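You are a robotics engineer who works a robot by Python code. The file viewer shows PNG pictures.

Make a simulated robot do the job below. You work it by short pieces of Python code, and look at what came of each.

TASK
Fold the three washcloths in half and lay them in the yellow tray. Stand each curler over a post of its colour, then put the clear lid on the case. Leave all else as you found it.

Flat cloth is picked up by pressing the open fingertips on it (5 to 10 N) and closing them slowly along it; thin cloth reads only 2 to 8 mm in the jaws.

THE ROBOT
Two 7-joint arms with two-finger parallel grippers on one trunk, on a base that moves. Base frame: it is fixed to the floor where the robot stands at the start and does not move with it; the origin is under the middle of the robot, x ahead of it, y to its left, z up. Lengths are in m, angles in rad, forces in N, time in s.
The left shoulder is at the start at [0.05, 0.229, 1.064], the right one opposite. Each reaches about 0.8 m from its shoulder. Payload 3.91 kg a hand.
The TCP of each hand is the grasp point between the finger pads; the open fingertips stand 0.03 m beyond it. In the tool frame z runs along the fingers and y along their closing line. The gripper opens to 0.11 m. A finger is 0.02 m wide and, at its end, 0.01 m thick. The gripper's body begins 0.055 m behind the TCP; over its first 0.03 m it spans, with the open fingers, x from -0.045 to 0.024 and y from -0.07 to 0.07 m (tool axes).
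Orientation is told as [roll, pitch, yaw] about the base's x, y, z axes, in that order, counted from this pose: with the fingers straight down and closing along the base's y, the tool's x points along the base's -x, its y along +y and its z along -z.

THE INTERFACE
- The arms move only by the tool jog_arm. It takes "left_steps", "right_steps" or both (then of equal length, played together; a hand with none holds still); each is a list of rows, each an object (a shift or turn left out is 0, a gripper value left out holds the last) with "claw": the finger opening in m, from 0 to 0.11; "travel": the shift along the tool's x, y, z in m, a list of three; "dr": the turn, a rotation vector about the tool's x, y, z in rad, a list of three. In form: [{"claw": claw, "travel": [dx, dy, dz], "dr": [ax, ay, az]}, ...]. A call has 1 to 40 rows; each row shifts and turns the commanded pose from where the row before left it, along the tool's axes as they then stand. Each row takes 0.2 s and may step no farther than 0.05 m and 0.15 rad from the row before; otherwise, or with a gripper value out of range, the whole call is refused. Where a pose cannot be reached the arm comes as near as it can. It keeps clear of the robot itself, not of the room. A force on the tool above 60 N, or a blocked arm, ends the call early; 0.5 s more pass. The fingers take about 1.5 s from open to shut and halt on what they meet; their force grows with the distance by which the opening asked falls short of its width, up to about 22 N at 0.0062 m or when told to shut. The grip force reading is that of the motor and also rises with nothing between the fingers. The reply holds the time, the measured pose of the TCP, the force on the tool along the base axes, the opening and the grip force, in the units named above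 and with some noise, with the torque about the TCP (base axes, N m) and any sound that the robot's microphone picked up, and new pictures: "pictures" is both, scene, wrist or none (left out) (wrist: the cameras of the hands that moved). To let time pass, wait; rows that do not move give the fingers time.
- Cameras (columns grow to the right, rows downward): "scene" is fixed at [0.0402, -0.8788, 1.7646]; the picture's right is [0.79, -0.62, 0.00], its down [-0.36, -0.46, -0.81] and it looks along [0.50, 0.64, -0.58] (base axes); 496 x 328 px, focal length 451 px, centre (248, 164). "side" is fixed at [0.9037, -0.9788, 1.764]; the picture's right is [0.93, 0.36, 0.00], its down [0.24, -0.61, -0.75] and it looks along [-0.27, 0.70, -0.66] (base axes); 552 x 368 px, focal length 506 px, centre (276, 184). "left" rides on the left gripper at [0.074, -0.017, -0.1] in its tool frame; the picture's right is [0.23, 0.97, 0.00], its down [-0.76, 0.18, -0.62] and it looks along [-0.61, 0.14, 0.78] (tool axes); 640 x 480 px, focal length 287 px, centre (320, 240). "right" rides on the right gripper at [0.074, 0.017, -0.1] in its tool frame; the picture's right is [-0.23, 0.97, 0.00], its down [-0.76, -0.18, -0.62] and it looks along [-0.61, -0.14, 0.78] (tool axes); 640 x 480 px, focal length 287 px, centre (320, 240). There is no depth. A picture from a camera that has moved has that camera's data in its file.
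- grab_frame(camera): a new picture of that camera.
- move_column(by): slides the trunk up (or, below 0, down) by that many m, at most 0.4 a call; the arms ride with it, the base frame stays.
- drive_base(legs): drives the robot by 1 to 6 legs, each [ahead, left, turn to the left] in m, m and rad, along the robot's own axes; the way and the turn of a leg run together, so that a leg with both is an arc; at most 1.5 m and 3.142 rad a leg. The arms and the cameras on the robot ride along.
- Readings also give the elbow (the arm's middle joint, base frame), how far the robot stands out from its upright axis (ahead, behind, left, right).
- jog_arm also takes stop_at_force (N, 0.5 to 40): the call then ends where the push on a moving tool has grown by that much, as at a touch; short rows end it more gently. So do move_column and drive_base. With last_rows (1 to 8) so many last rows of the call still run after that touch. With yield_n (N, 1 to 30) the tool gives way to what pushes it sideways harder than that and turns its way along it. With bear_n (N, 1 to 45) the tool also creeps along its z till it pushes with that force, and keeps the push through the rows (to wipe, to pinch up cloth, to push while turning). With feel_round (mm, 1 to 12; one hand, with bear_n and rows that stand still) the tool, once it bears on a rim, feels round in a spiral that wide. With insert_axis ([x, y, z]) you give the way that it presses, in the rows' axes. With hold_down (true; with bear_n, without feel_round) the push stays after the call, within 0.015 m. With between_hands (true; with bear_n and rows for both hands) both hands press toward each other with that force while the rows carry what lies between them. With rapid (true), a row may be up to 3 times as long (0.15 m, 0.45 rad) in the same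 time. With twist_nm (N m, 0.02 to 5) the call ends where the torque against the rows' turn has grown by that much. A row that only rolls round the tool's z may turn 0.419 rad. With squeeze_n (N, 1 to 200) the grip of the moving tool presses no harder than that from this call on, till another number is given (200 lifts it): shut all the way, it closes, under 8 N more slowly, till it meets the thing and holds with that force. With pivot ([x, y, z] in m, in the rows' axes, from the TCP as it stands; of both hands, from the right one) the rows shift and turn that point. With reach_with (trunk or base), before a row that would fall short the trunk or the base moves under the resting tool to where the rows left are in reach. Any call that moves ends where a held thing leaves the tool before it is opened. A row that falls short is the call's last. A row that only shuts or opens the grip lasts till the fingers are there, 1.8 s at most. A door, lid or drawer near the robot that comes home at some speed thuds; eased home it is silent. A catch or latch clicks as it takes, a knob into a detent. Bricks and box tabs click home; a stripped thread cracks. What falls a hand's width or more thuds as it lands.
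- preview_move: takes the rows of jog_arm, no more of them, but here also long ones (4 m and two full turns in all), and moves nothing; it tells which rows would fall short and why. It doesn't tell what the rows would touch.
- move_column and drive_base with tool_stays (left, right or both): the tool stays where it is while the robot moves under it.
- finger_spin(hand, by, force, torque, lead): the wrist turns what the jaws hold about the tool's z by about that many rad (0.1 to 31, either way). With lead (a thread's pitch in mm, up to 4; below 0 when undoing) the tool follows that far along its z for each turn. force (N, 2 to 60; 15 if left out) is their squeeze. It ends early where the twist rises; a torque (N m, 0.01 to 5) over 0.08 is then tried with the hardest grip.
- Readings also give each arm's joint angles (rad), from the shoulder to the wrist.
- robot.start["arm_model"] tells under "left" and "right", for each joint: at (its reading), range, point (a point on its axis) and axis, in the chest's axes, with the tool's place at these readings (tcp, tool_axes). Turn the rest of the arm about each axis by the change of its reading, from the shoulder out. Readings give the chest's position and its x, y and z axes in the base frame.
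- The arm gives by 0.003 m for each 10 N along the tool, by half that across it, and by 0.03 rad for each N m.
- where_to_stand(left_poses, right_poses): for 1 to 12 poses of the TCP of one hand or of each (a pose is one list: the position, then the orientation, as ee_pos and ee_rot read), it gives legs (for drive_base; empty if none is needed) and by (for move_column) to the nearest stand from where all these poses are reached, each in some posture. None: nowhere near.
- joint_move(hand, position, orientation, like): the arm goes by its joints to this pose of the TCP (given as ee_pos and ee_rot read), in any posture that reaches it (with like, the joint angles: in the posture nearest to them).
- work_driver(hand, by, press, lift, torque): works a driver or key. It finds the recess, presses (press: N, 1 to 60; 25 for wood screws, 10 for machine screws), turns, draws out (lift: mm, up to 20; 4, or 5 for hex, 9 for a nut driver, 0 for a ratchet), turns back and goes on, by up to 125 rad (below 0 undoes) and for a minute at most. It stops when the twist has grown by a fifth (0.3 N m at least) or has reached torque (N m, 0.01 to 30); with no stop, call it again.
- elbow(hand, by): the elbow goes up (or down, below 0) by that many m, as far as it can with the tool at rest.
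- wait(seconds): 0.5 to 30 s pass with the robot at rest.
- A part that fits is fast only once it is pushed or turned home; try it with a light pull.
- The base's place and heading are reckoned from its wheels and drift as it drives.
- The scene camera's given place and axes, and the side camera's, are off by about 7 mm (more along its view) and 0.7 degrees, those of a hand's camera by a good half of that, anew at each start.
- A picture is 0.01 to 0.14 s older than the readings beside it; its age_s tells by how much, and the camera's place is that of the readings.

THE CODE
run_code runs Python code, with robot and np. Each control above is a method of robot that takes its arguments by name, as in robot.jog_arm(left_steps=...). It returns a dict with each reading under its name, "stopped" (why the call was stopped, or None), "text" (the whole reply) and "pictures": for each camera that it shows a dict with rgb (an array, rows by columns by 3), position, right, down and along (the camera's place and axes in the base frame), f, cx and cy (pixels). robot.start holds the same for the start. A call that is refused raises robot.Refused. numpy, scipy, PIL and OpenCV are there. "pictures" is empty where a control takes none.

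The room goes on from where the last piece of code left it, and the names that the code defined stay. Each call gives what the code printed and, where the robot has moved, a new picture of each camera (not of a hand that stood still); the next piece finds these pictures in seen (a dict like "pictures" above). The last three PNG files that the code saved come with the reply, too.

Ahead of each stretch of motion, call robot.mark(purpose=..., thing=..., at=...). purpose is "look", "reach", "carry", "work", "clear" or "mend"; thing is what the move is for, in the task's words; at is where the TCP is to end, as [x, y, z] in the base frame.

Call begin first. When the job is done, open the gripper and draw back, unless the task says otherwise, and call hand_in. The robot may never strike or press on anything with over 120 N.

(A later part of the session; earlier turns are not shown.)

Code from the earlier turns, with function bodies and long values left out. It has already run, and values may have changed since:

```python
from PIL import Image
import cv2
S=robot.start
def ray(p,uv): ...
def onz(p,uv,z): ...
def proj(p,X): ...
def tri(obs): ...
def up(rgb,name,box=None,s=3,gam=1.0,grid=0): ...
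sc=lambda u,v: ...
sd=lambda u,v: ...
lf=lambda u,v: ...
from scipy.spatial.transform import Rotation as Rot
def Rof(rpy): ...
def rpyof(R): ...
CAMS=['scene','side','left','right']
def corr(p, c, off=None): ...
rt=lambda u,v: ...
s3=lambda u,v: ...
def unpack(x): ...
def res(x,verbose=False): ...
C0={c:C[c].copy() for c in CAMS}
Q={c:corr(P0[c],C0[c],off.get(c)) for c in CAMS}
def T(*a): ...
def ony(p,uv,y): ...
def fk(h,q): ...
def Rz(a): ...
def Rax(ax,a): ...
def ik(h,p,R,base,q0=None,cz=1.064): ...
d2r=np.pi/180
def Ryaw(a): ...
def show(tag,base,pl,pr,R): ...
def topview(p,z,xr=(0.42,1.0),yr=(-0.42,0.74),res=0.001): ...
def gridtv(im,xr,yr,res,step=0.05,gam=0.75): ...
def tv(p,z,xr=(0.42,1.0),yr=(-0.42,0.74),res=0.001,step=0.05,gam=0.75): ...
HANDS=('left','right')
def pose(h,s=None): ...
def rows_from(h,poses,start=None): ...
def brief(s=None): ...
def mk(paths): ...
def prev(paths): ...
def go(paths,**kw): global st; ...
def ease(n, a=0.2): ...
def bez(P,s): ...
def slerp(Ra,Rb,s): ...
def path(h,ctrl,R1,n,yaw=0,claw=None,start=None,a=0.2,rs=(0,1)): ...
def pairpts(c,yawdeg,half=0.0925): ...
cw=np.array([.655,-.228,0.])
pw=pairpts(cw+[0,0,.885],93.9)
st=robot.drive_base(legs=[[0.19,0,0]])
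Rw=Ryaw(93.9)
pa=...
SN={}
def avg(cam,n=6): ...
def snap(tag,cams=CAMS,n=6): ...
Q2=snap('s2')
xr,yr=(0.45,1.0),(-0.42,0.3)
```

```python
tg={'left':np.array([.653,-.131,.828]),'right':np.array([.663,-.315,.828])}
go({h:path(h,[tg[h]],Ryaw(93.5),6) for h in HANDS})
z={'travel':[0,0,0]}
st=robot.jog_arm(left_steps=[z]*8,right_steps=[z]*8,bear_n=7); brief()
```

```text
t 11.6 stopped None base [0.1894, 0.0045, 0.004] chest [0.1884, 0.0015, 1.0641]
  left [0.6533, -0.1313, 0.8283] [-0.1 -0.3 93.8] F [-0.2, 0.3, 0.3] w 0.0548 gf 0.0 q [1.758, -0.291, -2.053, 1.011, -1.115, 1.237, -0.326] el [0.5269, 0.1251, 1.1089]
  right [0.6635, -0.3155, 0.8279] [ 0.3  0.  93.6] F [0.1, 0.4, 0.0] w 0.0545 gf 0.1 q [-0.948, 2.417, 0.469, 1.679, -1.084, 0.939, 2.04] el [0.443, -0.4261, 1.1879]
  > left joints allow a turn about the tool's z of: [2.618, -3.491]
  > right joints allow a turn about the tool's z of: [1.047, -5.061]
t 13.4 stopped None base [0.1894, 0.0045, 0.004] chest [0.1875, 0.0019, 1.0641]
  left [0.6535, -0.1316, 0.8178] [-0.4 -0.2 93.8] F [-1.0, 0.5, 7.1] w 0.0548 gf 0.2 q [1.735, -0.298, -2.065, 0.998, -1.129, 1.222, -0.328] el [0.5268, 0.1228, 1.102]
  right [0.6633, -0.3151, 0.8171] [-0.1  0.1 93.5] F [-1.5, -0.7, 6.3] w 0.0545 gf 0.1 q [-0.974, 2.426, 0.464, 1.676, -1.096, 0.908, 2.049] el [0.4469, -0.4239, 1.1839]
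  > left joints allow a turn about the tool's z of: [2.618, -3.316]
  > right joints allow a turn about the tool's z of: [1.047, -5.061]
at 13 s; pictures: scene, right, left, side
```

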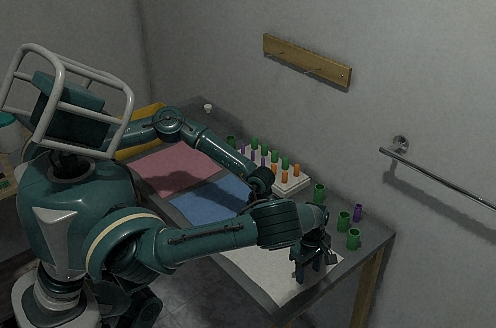

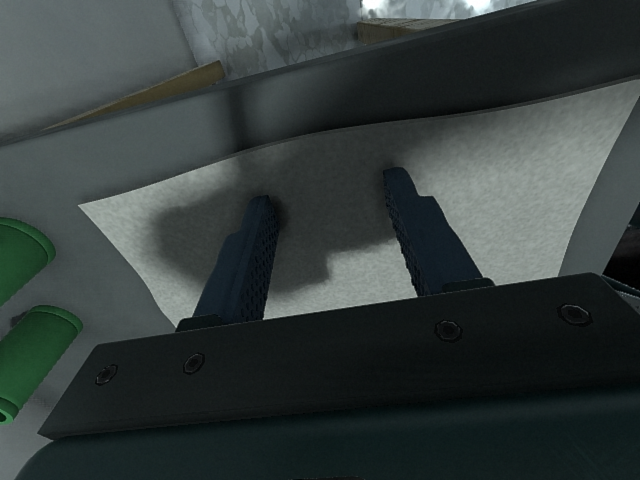

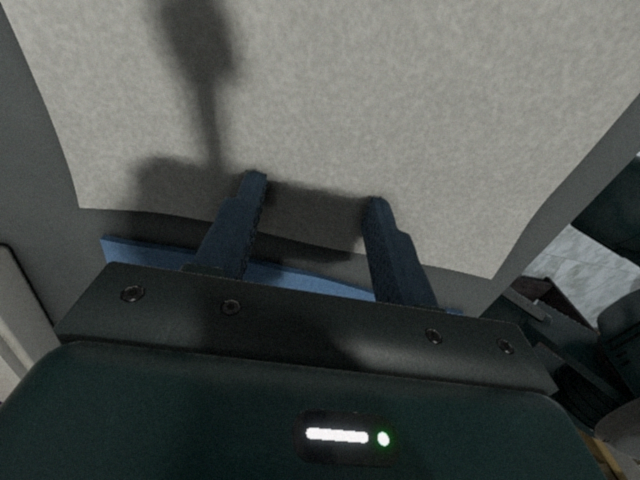

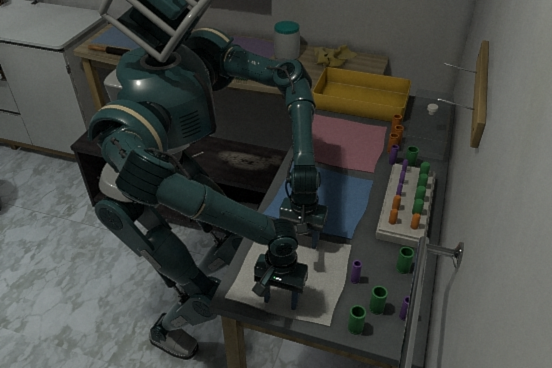

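```python
robot.mark(purpose='work',thing='white washcloth',at=[.653,-.131,.8178])
cl=[{'claw':float(w)} for w in np.linspace(.05,0,11)]+[{'claw':0.0}]
st=robot.jog_arm(left_steps=cl,right_steps=cl,bear_n=7); brief()
```

```text
t 16.7 stopped stopped in row 7 (left hand): the held thing left the tool; the commanded pose is now the measured one base [0.1894, 0.0045, 0.004] chest [0.188, 0.0018, 1.0638]
  left [0.6541, -0.1311, 0.8185] [-0.4  0.3 93.8] F [0.0, -0.8, 2.4] w 0.0178 gf 1.1 q [1.738, -0.288, -2.061, 1.012, -1.131, 1.213, -0.323] el [0.528, 0.1258, 1.1039]
  right [0.6644, -0.315, 0.8175] [-0.1 -0.3 93.5] F [-0.3, 0.3, 2.5] w 0.0188 gf 0.0 q [-0.972, 2.423, 0.466, 1.672, -1.087, 0.908, 2.04] el [0.4471, -0.4249, 1.1841]
  > left joints allow a turn about the tool's z of: [2.618, -3.316]
  > right joints allow a turn about the tool's z of: [1.047, -5.061]
  > stopped in row 7 (left hand): the held thing left the tool; the commanded pose is now the measured one
at 17 s; pictures: scene, right, left, side
```

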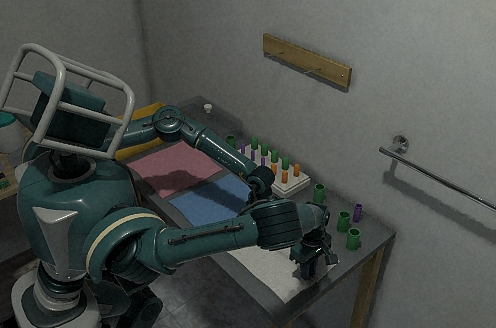

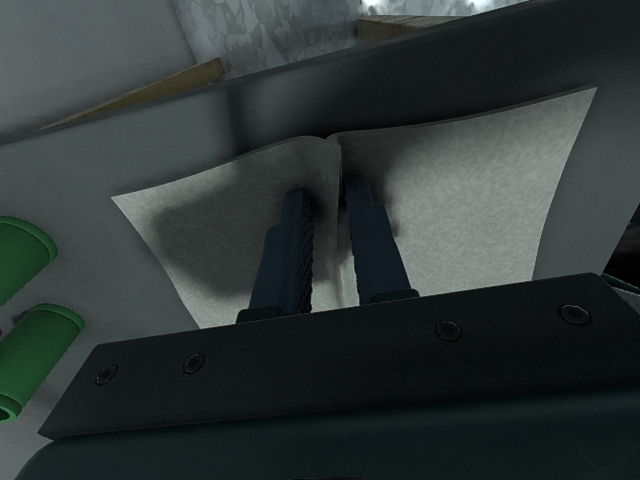

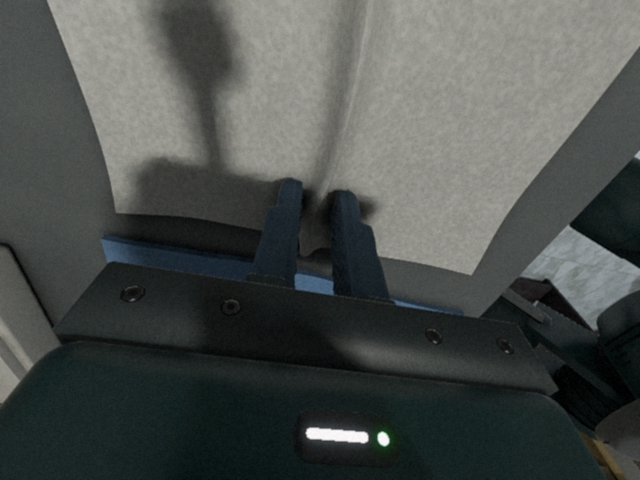

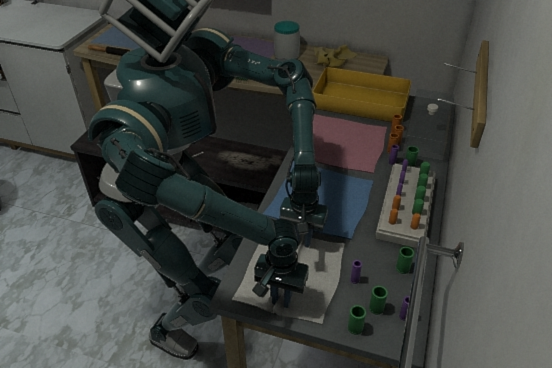

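```python
cl=[{'claw':float(w)} for w in (.013,.008,.003,0,0,0)]
st=robot.jog_arm(left_steps=cl,right_steps=cl,bear_n=5); brief()
```

```text
t 19.3 stopped None base [0.1894, 0.0045, 0.004] chest [0.1876, 0.002, 1.064]
  left [0.6535, -0.1312, 0.818] [-0.6  0.2 93.8] F [0.4, -0.2, 4.3] w 0.0046 gf 22.1 q [1.738, -0.29, -2.063, 1.014, -1.134, 1.211, -0.319] el [0.5282, 0.1251, 1.103]
  right [0.6631, -0.3149, 0.8172] [-0.3 -0.1 93.3] F [-2.5, 1.2, 5.8] w 0.0046 gf 22.1 q [-0.97, 2.424, 0.459, 1.679, -1.094, 0.901, 2.053] el [0.446, -0.424, 1.1851]
  > left joints allow a turn about the tool's z of: [2.618, -3.316]
  > right joints allow a turn about the tool's z of: [1.047, -5.061]
at 19 s; pictures: scene, right, left, side
```

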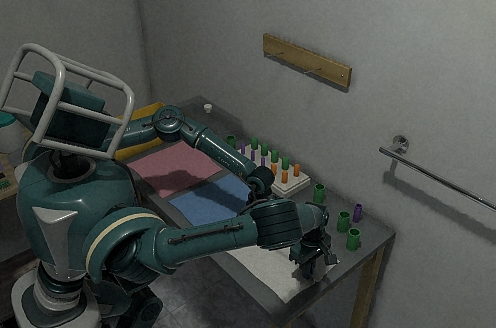

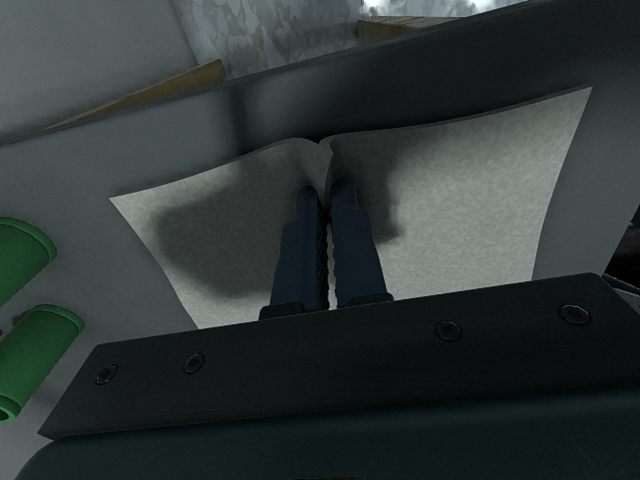

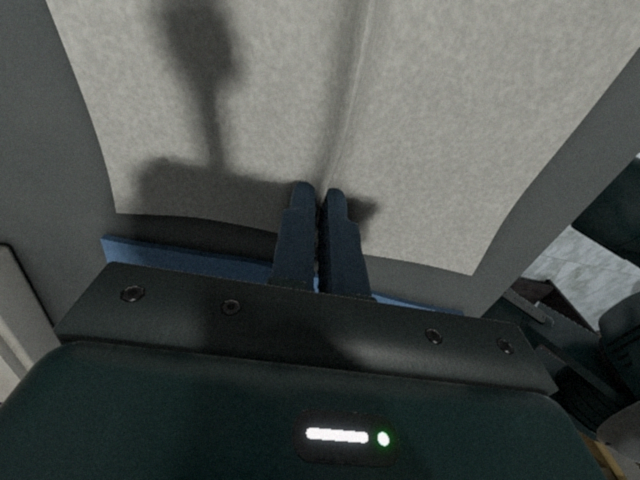

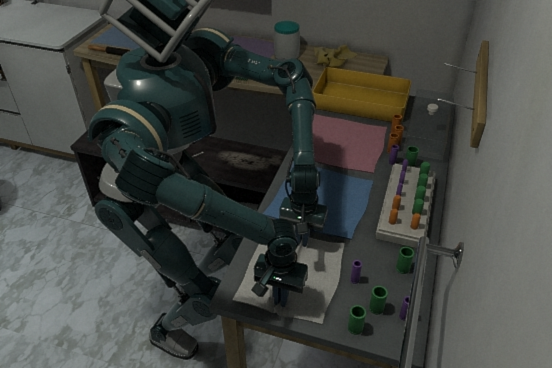

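```python
def pairstate():
    pl,Rl=pose('left');pr,Rr=pose('right'); c=(pl+pr)/2; d=pl-pr
    return c,np.degrees(np.arctan2(d[1],d[0]))%360,np.linalg.norm(d)/2
def pairR(yaw,tilt): # tilt>0: fingers point to the right of the right->left line (away from the robot)
    d=Rz(yaw*d2r)@np.array([1.,0,0]); return Rax(d,-tilt*d2r)@Ryaw(yaw)
def pairpath(cs,yaws,tilts,half,claw=None):
    out={h:[] for h in HANDS}
    for i,(c,y,t) in enumerate(zip(cs,yaws,tilts)):
        pp=pairpts(c,y,half)
        for h in HANDS: out[h].append((pp[h],pairR(y,t),None if claw is None else claw[i]))
    return out
print(pairR(90,30)[:,2],pairR(183,30)[:,2])
c,yw,hf=pairstate();print(c,yw,hf)
e=ease(14,0.3)
end=np.array([.645,-.195,1.005])
pa=pairpath([bez([c,c+[0,0,.09],c+[0,0,.16],end],s) for s in e],[yw]*14,[0]*14,hf)
if prev(pa):
    go(pa)
    Qa=snap('s3',n=3)
    up(Qa['side']['rgb'],'a.png',(220,130,380,330),5,0.7)
    up(Qa['scene']['rgb'],'b.png',(220,120,380,310),5,0.7)
```

```text
[ 5.00000000e-01 -1.11022302e-16 -8.66025404e-01] [-0.02616798  0.49931477 -0.8660254 ]
[ 0.6583  -0.22305  0.8176 ] 92.99150560757444 0.09197620616224612
left_steps 14 max step 0.0218 0.018
right_steps 14 max step 0.0218 0.008
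every row is in reach
t 22.5 stopped None base [0.1894, 0.0044, 0.004] chest [0.1884, 0.0016, 1.0633]
  left [0.6421, -0.1036, 1.0027] [ 0.2  0.  92.9] F [0.1, -0.4, -0.2] w 0.0046 gf 22.0 q [2.054, -0.148, -1.838, 1.103, -0.988, 1.511, -0.353] el [0.51, 0.1661, 1.1999]
  right [0.6509, -0.288, 1.0025] [ 0.   0.  93.2] F [0.1, 0.6, -0.7] w 0.0046 gf 22.2 q [-0.639, 2.386, 0.654, 1.684, -0.955, 1.367, 2.073] el [0.3909, -0.4311, 1.2419]
  > left joints allow a turn about the tool's z of: [2.618, -3.491]
  > right joints allow a turn about the tool's z of: [1.047, -5.236]
at 23 s; pictures: scene, right, left, side, a.png, b.png
```

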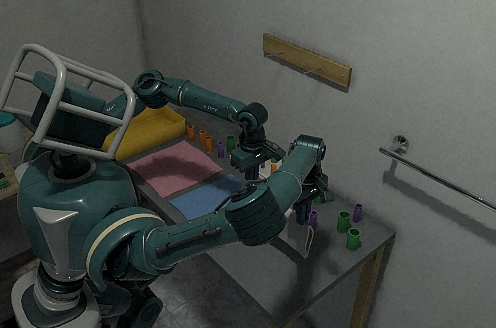

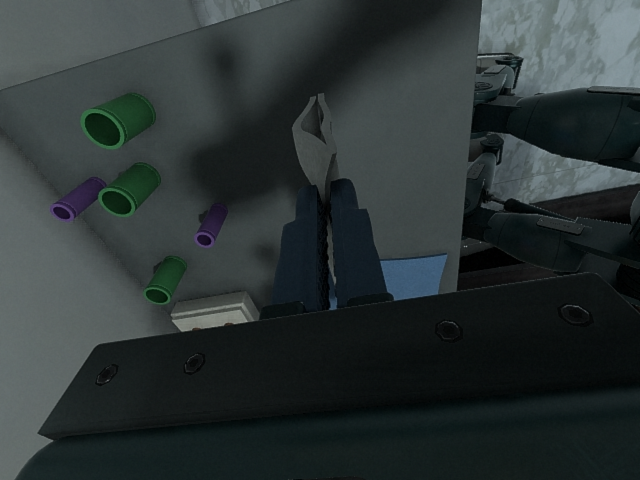

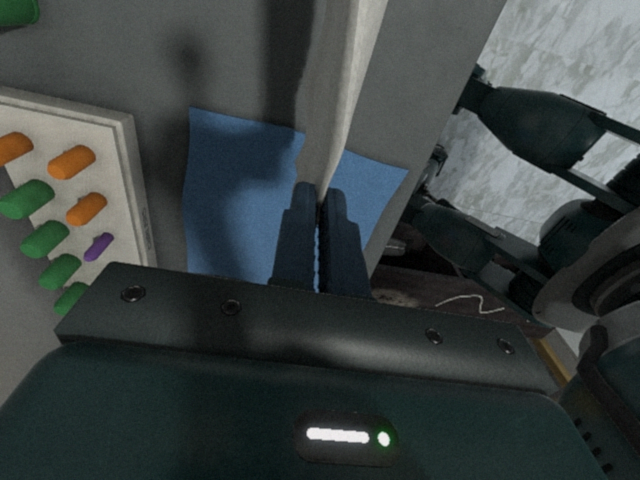

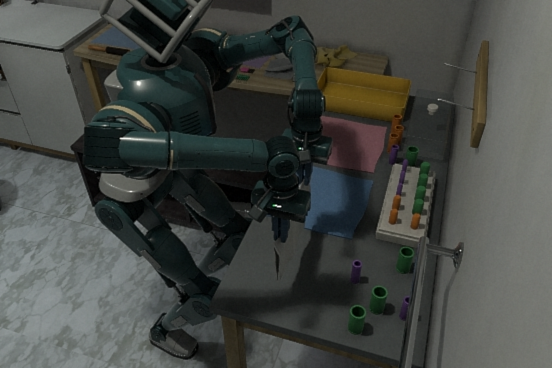

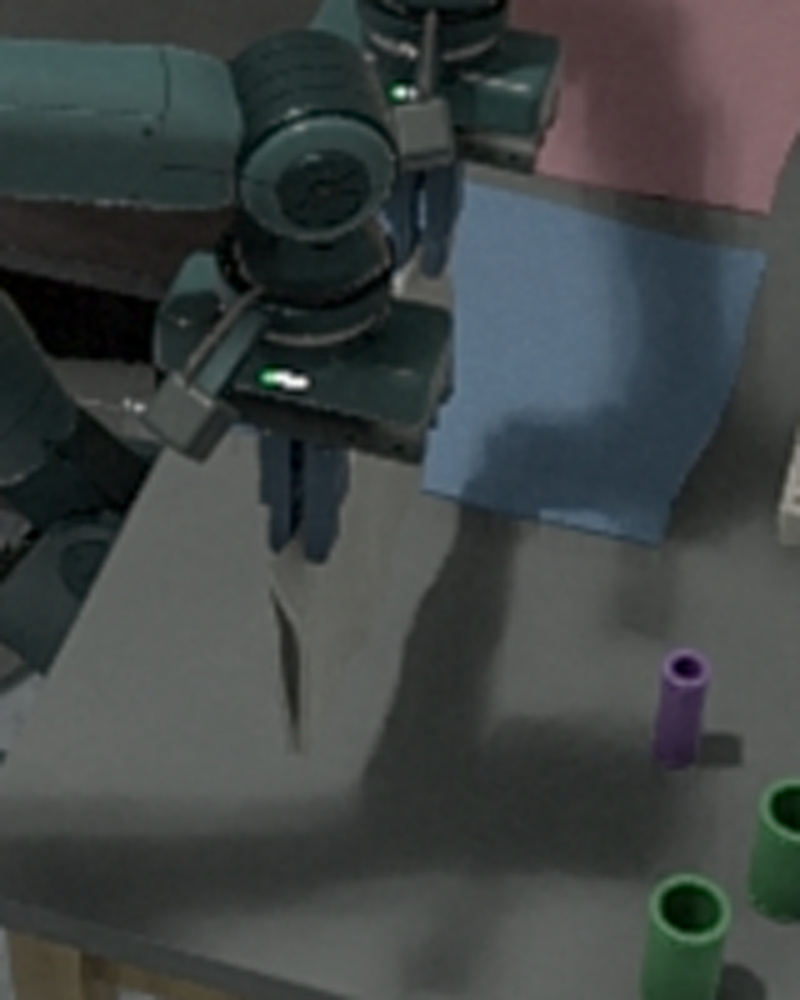

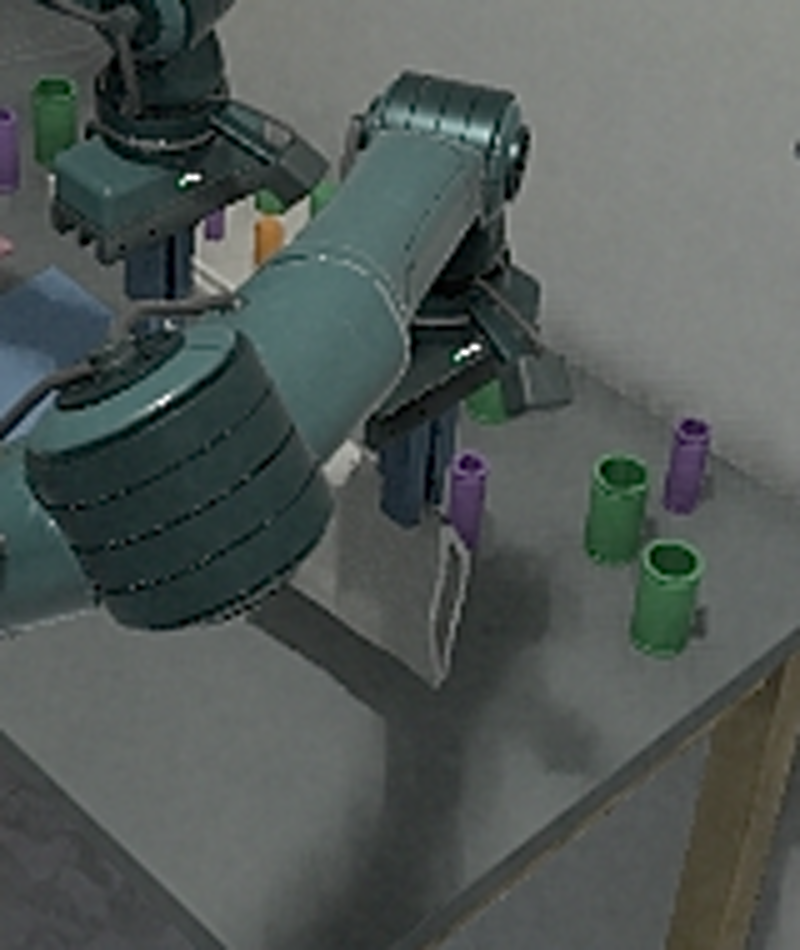

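```python
Xb,r=tri([(Qa['side'],np.array([220+297/5,130+752/5])),(Qa['scene'],np.array([220+437/5,120+688/5])),(Qa['right'],np.array([321,94.]))]);print(Xb,r)
def twist(frm,to):
    th=to[2]-frm[2]; d=Rz(-frm[2])[:2,:2]@(np.array(to[:2])-frm[:2])
    if abs(th)<1e-4: return [float(d[0]),float(d[1]),float(th)]
    a,b=np.sin(th)/th,(1-np.cos(th))/th
    v=np.linalg.solve([[a,-b],[b,a]],d); return [float(v[0]),float(v[1]),float(th)]
b0=np.array(st['robot x, y, heading']); Bt=np.array([.235,.115,58*d2r]); mid=np.array([b0[0],b0[1],0.66])
legs=[twist(b0,mid),twist(mid,Bt)];print(legs)
if Xb[2]>0.858:
    robot.mark(purpose='carry',thing='white washcloth',at=[.53,.54,.84])
    st=robot.drive_base(legs=legs); brief(); print(pairstate())
    Qa=snap('s4',n=3)
    xr,yr=(0.40,1.0),(0.1,0.8)
    Image.fromarray(np.hstack([tv(Qa['left'],.848,xr,yr),tv(Qa['right'],.848,xr,yr)])).save('a.png')
```

```text
[ 0.65417502 -0.31498526  0.85882995] [array([-0.4, -0.3]), array([-1.8, -0.4]), array([-6.2, -4.8])]
[[0.0, 0.0, 0.656], [0.11322393005099742, 0.04050928788274227, 0.3522909661567112]]
t 26.2 stopped None base [0.2335, 0.1124, 1.009] chest [0.2354, 0.1126, 1.0636]
  left [0.5655, 0.4408, 1.0023] [ 5.000e-01 -1.000e-01  1.509e+02] F [0.2, -0.1, 0.3] w 0.0043 gf 22.1 q [2.053, -0.15, -1.84, 1.1, -0.986, 1.515, -0.353] el [0.2683, 0.472, 1.2001]
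  right [0.726, 0.3504, 1.0023] [ 0.000e+00 -1.000e-01  1.509e+02] F [-0.9, 0.4, -1.0] w 0.0043 gf 22.4 q [-0.639, 2.388, 0.654, 1.684, -0.953, 1.365, 2.077] el [0.7089, 0.0541, 1.242]
(array([0.64575, 0.3956 , 1.0023 ]), np.float64(150.6100540129163), np.float64(0.09210375942381505))
at 26 s; pictures: scene, right, left, side, a.png
```

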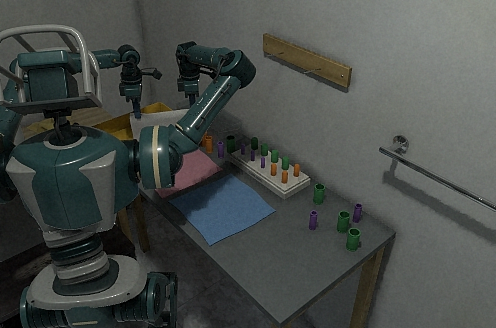

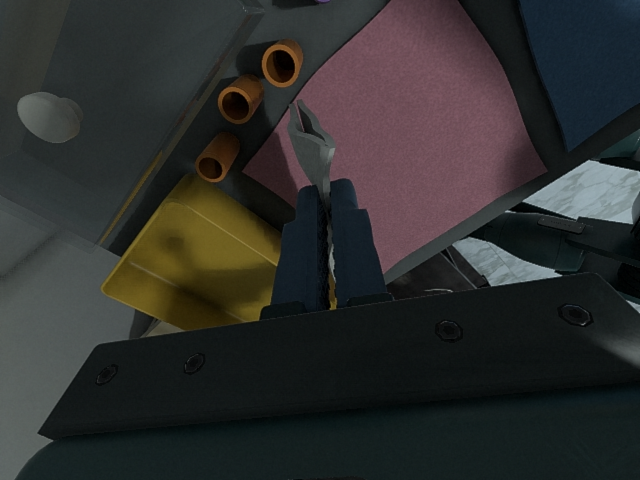

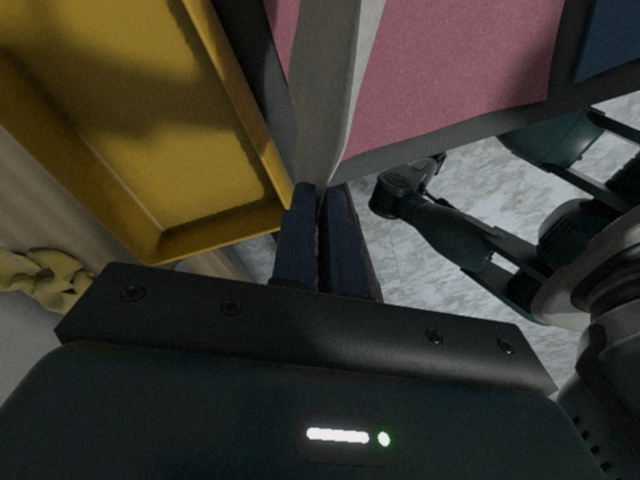

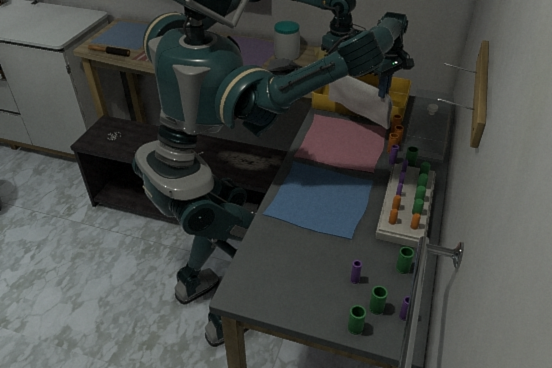

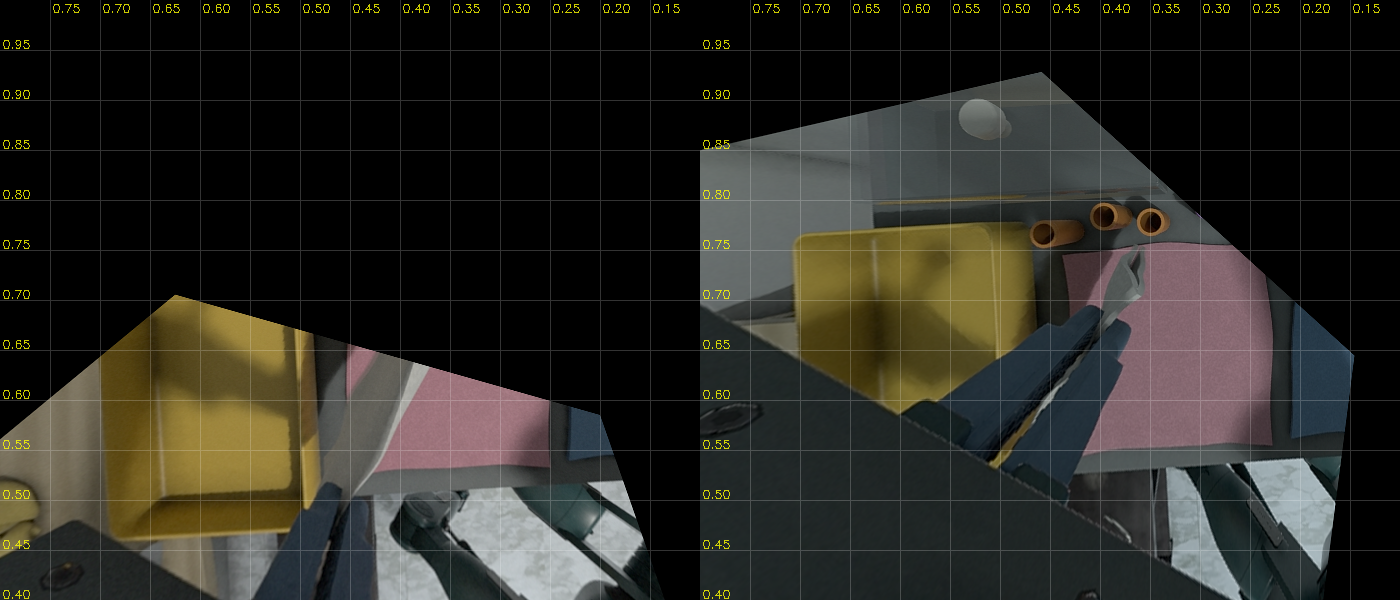

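```python
from scipy.interpolate import CubicSpline, PchipInterpolator
def spl(W,n,a=0.2,wt=None):
    W=np.array(W,float); wt=np.ones(W.shape[1]) if wt is None else np.array(wt)
    d=np.concatenate([[0],np.cumsum(np.linalg.norm(np.diff(W,axis=0)*wt,axis=1))]); d/=d[-1]
    return PchipInterpolator(d,W)(ease(n,a))
def tips_now():
    c,yw,hf=pairstate(); R=pose('left')[1]; d=Rz(yw*d2r)@np.array([0,-1.,0])
    tl=np.degrees(np.arcsin(R[:,2]@d)); return list(c+0.03*R[:,2])+[yw,tl],hf
def tippath(W,n,hf,a=0.2,claw=None):
    Pp=spl(W,n,a,[1,1,1,.001,.001])
    cs=[p[:3]-0.03*pairR(p[3],p[4])[:,2] for p in Pp]
    return pairpath(cs,Pp[:,3],Pp[:,4],hf,claw)
TC=np.array([.619,.600]); TY=183.2
def tr(v,z,tilt,u=0): # v: across the tray from its middle (+ = far side)
    p=TC+Rz((TY-180)*d2r)[:2,:2]@[u,v]; return [p[0],p[1],z,TY,tilt]
w0,hf=tips_now();print(w0,hf)
hf=0.092
Wp=[w0,[.632,.47,.982,168,14],[.622,.56,.978,181,27],tr(.03,.96,33),tr(.064,.925,33)]
pa=tippath(Wp,16,hf)
if prev(pa):
    go(pa); Qa=snap('s5',n=3); print(tips_now())
    up(Qa['side']['rgb'],'a.png',(290,10,450,150),6,0.7)
```

```text
[np.float64(0.6455661219939232), np.float64(0.3953933926085284), np.float64(0.9723012749893488), np.float64(150.6100540129163), np.float64(-0.5161565822115469)] 0.09210375942381505
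left_steps 16 max step 0.0205 0.104
right_steps 16 max step 0.0255 0.104
right hand would fall short: row 10, 11, 12, 13, 14, 15, 16 (row 10: joint 1, 2 at its end (1 is at the shoulder); short by 0.015 m and 0.017 rad; another posture of the arm reaches the last pose; with reach_with the robot looks for a place from which the rows are in reach)
at 28 s; pictures: scene, side
```

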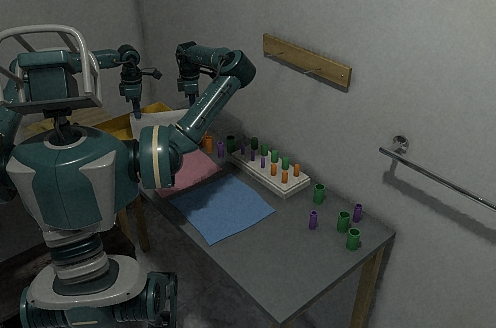

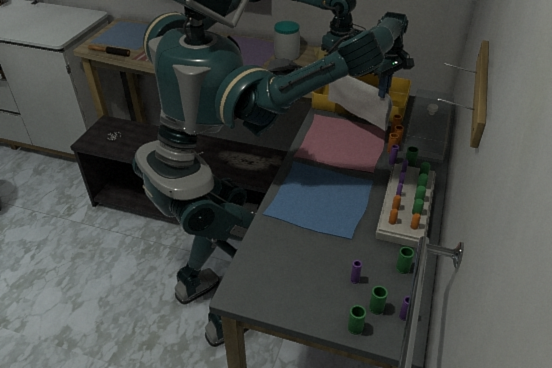

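```python
def ab(h,wr,base,cz=1.064):
    sg=1 if h=='left' else -1
    sh=np.array([base[0],base[1],cz])+Rz(base[2])@[0.05,0.229*sg,0]
    v=Rz(-base[2])@(wr-sh); d=np.linalg.norm(v)
    L1,L2=0.3106,0.3006
    if d>L1+L2: return -99,d
    be=np.degrees(np.arccos((L1**2+d*d-L2**2)/(2*L1*d)))
    return np.degrees(np.arcsin(sg*v[1]/d))+be,d   # most outward upper-arm angle
def wrists(w):
    R=pairR(w[3],w[4]); pp=pairpts(np.array(w[:3])-0.22*R[:,2],w[3],0.092); return pp
keys=[tr(-.04,.978,33),tr(.03,.96,40),tr(.066,.915,40),tr(.03,.88,33),tr(-.033,.805,18)]
for bx,by in[(.2335,.1124),(.25,.13),(.255,.14)]:
    for hd in(62,65,68,71):
        b=(bx,by,hd*d2r)
        print(bx,by,hd,'L',[round(ab('left',wrists(k)['left'],b)[0]) for k in keys],'R',[round(ab('right',wrists(k)['right'],b)[0]) for k in keys],'dL',round(max(ab('left',wrists(k)['left'],b)[1] for k in keys),3))
# clearances
print('L knee',tri([(Qa['left'],np.array([372,200.])),(Qa['right'],np.array([455,240.]))]))
for z_ in(.42,.46): print(onz(Qa['left'],np.array([370,203.]),z_),onz(Qa['left'],np.array([385,172.]),z_))
print('hip',tri([(Qa['scene'],np.array([170,295.])),(Qa['side'],np.array([200,218.]))]))
up(Qa['side']['rgb'],'a.png',(120,120,300,340),5,0.6)
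up(Qa['left']['rgb'],'b.png',(330,80,640,400),3,0.6)
print(st['stands out'])
```

```text
0.2335 0.1124 62 L [-10, -8, -7, -7, -7] R [42, 34, 26, 30, 32] dL 0.541
0.2335 0.1124 65 L [-14, -12, -11, -11, -12] R [47, 39, 32, 35, 37] dL 0.552
0.2335 0.1124 68 L [-19, -17, -16, -16, -17] R [52, 44, 38, 41, 42] dL 0.564
0.2335 0.1124 71 L [-23, -22, -22, -21, -21] R [57, 49, 43, 46, 48] dL 0.574
0.25 0.13 62 L [-8, -5, -3, -4, -4] R [45, 37, 30, 33, 35] dL 0.518
0.25 0.13 65 L [-12, -9, -8, -8, -9] R [50, 42, 35, 38, 40] dL 0.53
0.25 0.13 68 L [-16, -13, -12, -12, -13] R [55, 47, 41, 44, 45] dL 0.541
0.25 0.13 71 L [-20, -18, -17, -17, -17] R [60, 52, 46, 49, 50] dL 0.551
0.255 0.14 62 L [-8, -4, -2, -3, -4] R [46, 38, 32, 35, 37] dL 0.509
0.255 0.14 65 L [-11, -8, -7, -7, -8] R [51, 44, 37, 40, 42] dL 0.521
0.255 0.14 68 L [-15, -13, -11, -11, -12] R [56, 49, 43, 45, 47] dL 0.531
0.255 0.14 71 L [-19, -17, -16, -16, -16] R [61, 54, 48, 50, 52] dL 0.542
L knee (array([0.31491875, 0.37177161, 0.61181486]), [array([12.2,  2.6]), array([-12.6,   1.2])])
[0.19793584 0.39198772 0.42      ] [0.27930684 0.33913451 0.42      ]
[0.22379413 0.39353073 0.46      ] [0.30042191 0.34375841 0.46      ]
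hip (array([ 0.34196169, -0.12401503,  0.75993829]), [array([-0.5, -1.4]), array([-0.6,  1.3])])
[0.52, 0.3, 0.3, 0.51]
at 28 s; pictures: a.png, b.png
```

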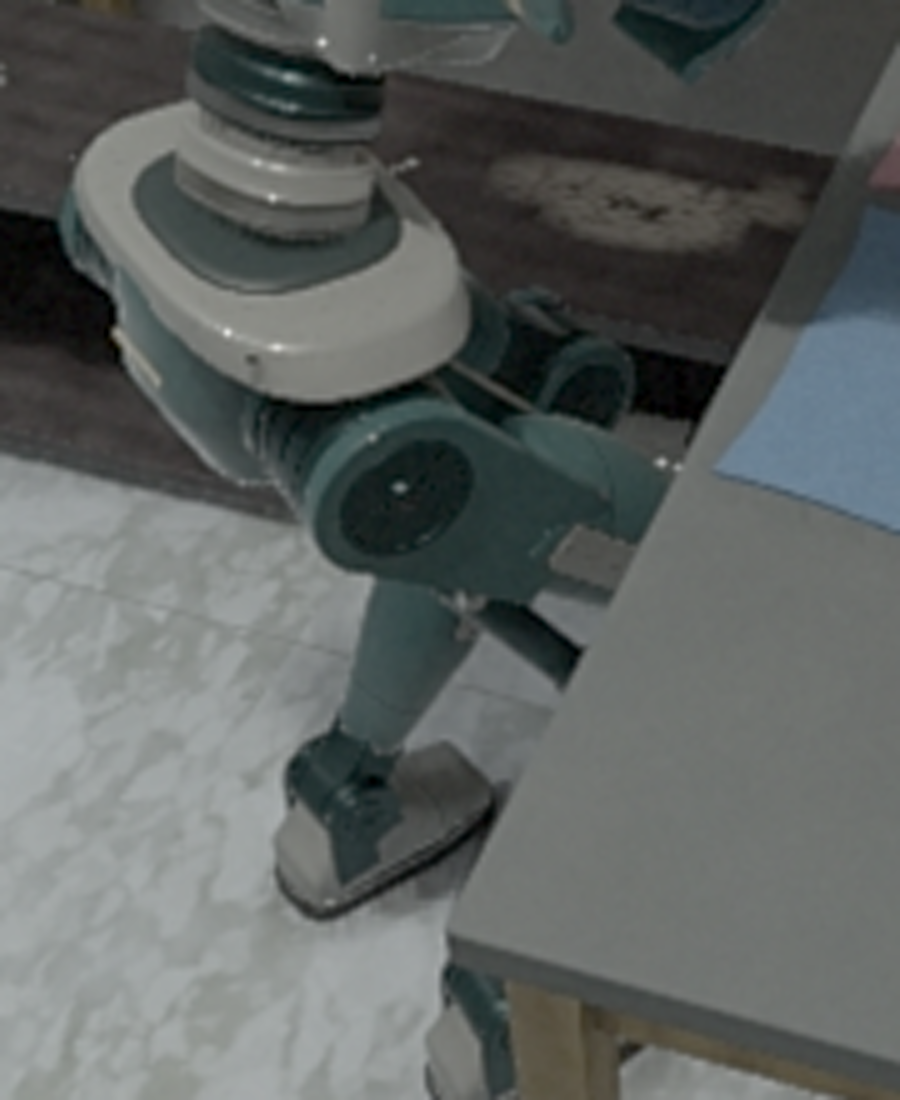

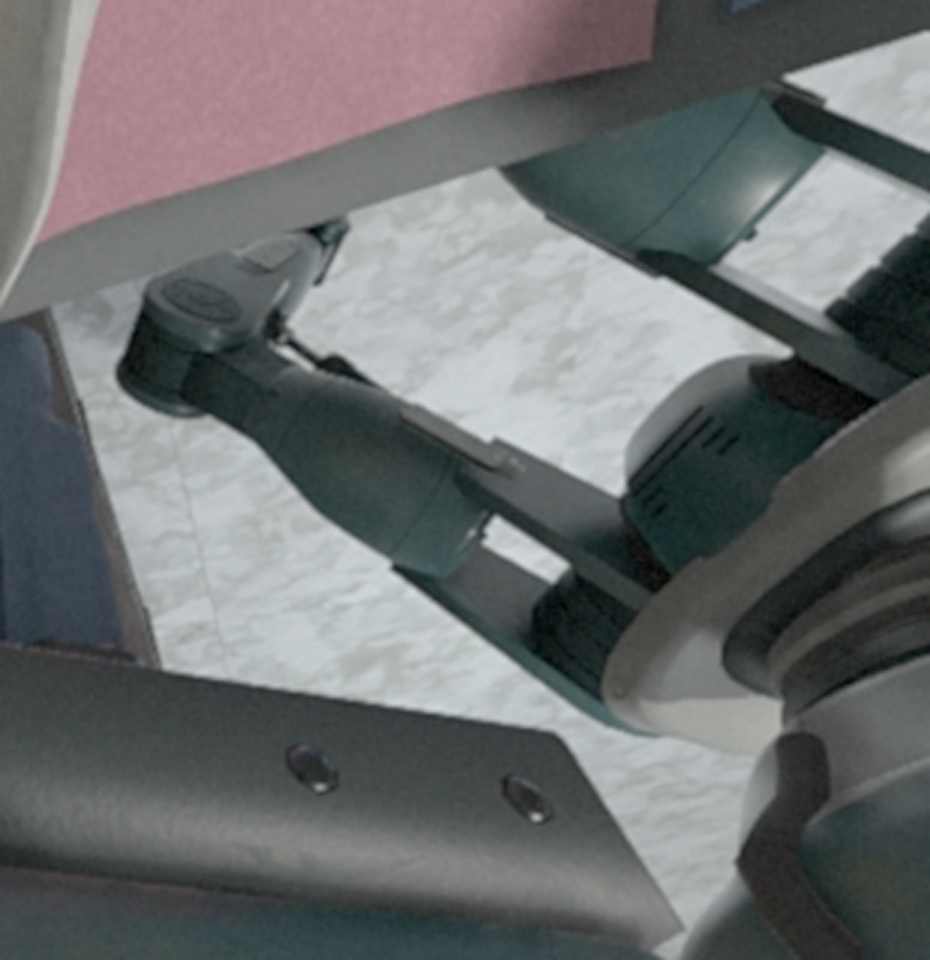

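```python
Bt=np.array([.25,.127,68*d2r])
st=robot.drive_base(legs=[twist(np.array(st['robot x, y, heading']),Bt)]); brief()
w0,_=tips_now();print(w0)
Wp=[w0,[.613,.53,.980,175,18],tr(-.02,.975,31),tr(.035,.958,38),tr(.064,.925,38)]
lay=[tr(.064,.925,38),tr(.066,.912,38),tr(.053,.898,37),tr(.028,.879,33),tr(0,.853,28),tr(-.021,.826,22),tr(-.033,.806,18)]
pa=tippath(Wp,13,hf); pb=tippath(lay,14,hf)
if prev({h:pa[h]+pb[h] for h in HANDS}):
    go(pa); Qa=snap('s5',n=3); print(tips_now())
    up(Qa['side']['rgb'],'a.png',(290,10,450,150),6,0.7)
    xr,yr=(0.40,1.0),(0.1,0.8)
    Image.fromarray(np.hstack([tv(Qa['left'],.848,xr,yr),tv(Qa['right'],.848,xr,yr)])).save('b.png')
```

```text
t 29.7 stopped None base [0.2537, 0.129, 1.193] chest [0.2523, 0.1267, 1.0636]
  left [0.5185, 0.5085, 1.0023] [ 5.000e-01 -1.000e-01  1.612e+02] F [0.2, -0.2, -0.1] w 0.0043 gf 22.2 q [2.053, -0.15, -1.838, 1.101, -0.986, 1.515, -0.353] el [0.22, 0.4861, 1.2]
  right [0.6928, 0.4482, 1.0026] [ 0.000e+00 -1.000e-01  1.611e+02] F [-1.0, 0.3, -0.8] w 0.0043 gf 22.2 q [-0.639, 2.388, 0.654, 1.684, -0.955, 1.365, 2.077] el [0.729, 0.1539, 1.2419]
[np.float64(0.6055063178775404), np.float64(0.47811366721976195), np.float64(0.9724512749893488), np.float64(160.9166698284672), np.float64(-0.5162815927082467)]
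left_steps 27 max step 0.019 0.136
right_steps 27 max step 0.0222 0.136
every row is in reach
t 32.8 stopped None base [0.2537, 0.1292, 1.193] chest [0.2523, 0.127, 1.0638]
  left [0.5246, 0.6414, 0.9482] [ -37.9    0.2 -176.8] F [1.8, 0.2, 0.0] w 0.0043 gf 21.9 q [1.974, -0.227, -2.08, 1.082, -1.6, 1.323, 0.161] el [0.242, 0.484, 1.172]
  right [0.7079, 0.6513, 0.9488] [ -37.9   -0.3 -176.6] F [-2.1, 0.1, -0.3] w 0.0043 gf 21.6 q [-1.089, 2.51, 0.855, 1.33, -1.124, 0.632, 1.646] el [0.7301, 0.243, 1.1719]
  > left joints allow a turn about the tool's z of: [3.142, -2.793]
  > right joints allow a turn about the tool's z of: [1.396, -4.712]
([np.float64(0.6153198564286404), np.float64(0.6647676386802479), np.float64(0.924837256744399), np.float64(183.09153101002744), np.float64(37.93012111028914)], np.float64(0.09178406724481107))
at 33 s; pictures: scene, right, left, side, a.png, b.png
```

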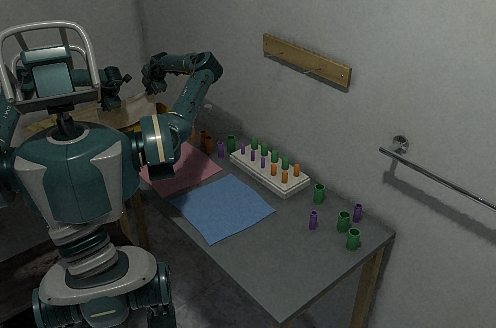

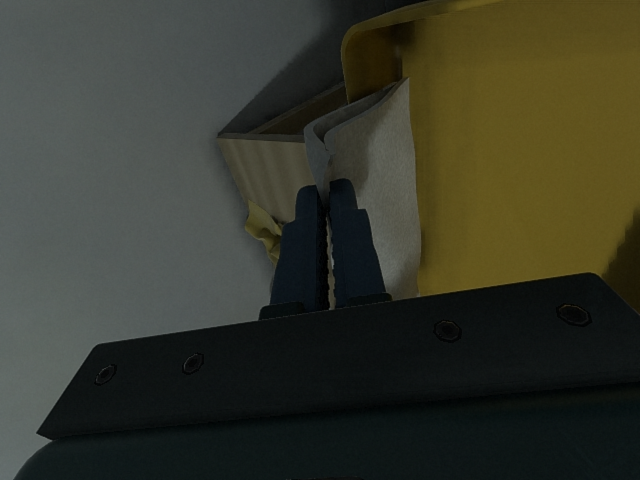

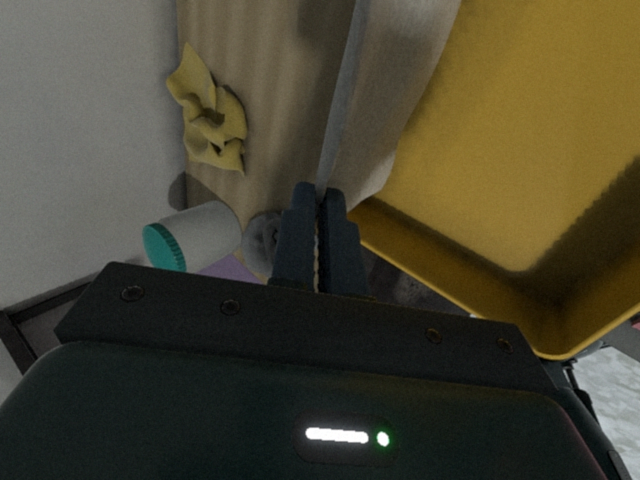

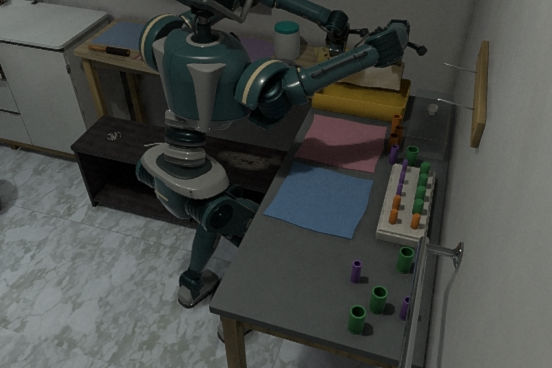

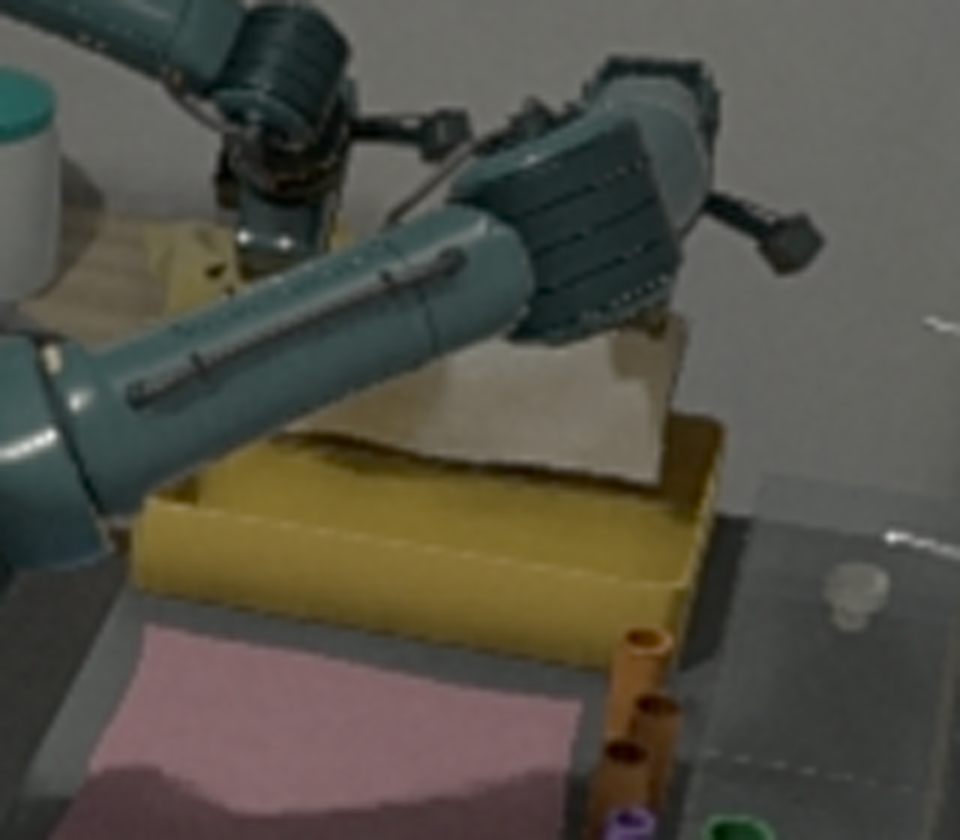

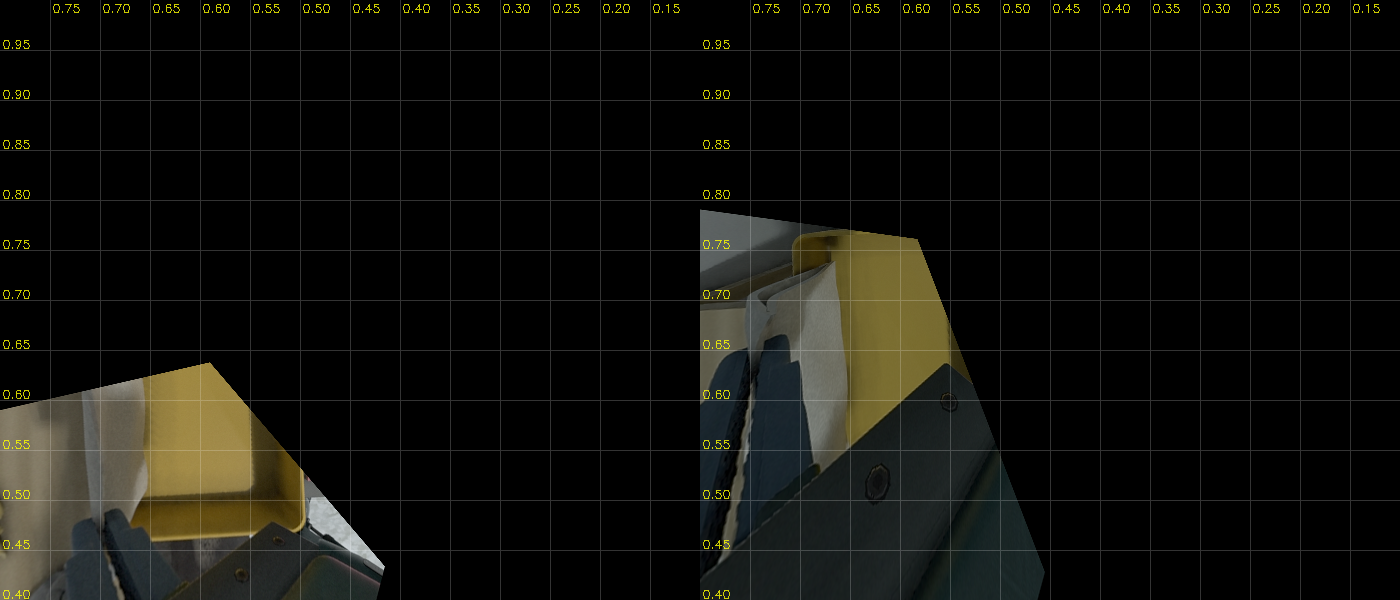

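```python
print(tri([(Qa['side'],np.array([290+658/6,10+485/6])),(Qa['right'],np.array([408,78.]))]))
w0,_=tips_now()
lay=[w0,tr(.060,.911,38),tr(.047,.897,37),tr(.023,.878,33),tr(-.004,.853,28),tr(-.024,.827,22),tr(-.036,.808,18)]
pb=tippath(lay,14,hf)
if prev(pb):
    go(pb); Qa=snap('s6',n=3); print(tips_now())
    up(Qa['side']['rgb'],'a.png',(290,10,450,150),6,0.7)
    up(Qa['right']['rgb'],'b.png',(0,0,640,340),2,0.6)
```

```text
(array([0.73526644, 0.68150074, 0.80959958]), [array([-1.6, -0.8]), array([  2.1, -11.6])])
left_steps 14 max step 0.0128 0.043
right_steps 14 max step 0.0128 0.043
every row is in reach
t 36.4 stopped None base [0.2537, 0.1292, 1.193] chest [0.2523, 0.127, 1.0636]
  left [0.5299, 0.5487, 0.8368] [ -18.3   -0.3 -176.7] F [2.3, 0.6, 0.2] w 0.0043 gf 22.1 q [1.78, -0.236, -2.025, 1.168, -1.494, 1.278, 0.255] el [0.2501, 0.4961, 1.1169]
  right [0.7135, 0.56, 0.8357] [ -18.4    0.4 -176.7] F [-2.9, -0.3, -1.1] w 0.0043 gf 21.8 q [-1.119, 2.475, 0.677, 1.492, -1.168, 0.726, 1.705] el [0.7391, 0.237, 1.1591]
  > left joints allow a turn about the tool's z of: [3.142, -2.793]
  > right joints allow a turn about the tool's z of: [1.396, -4.712]
([np.float64(0.6210146500737285), np.float64(0.5637631545105218), np.float64(0.8077732934200669), np.float64(183.52193167079423), np.float64(18.335617344233686)], np.float64(0.09197534995856227))
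at 36 s; pictures: scene, right, left, side, a.png, b.png
```

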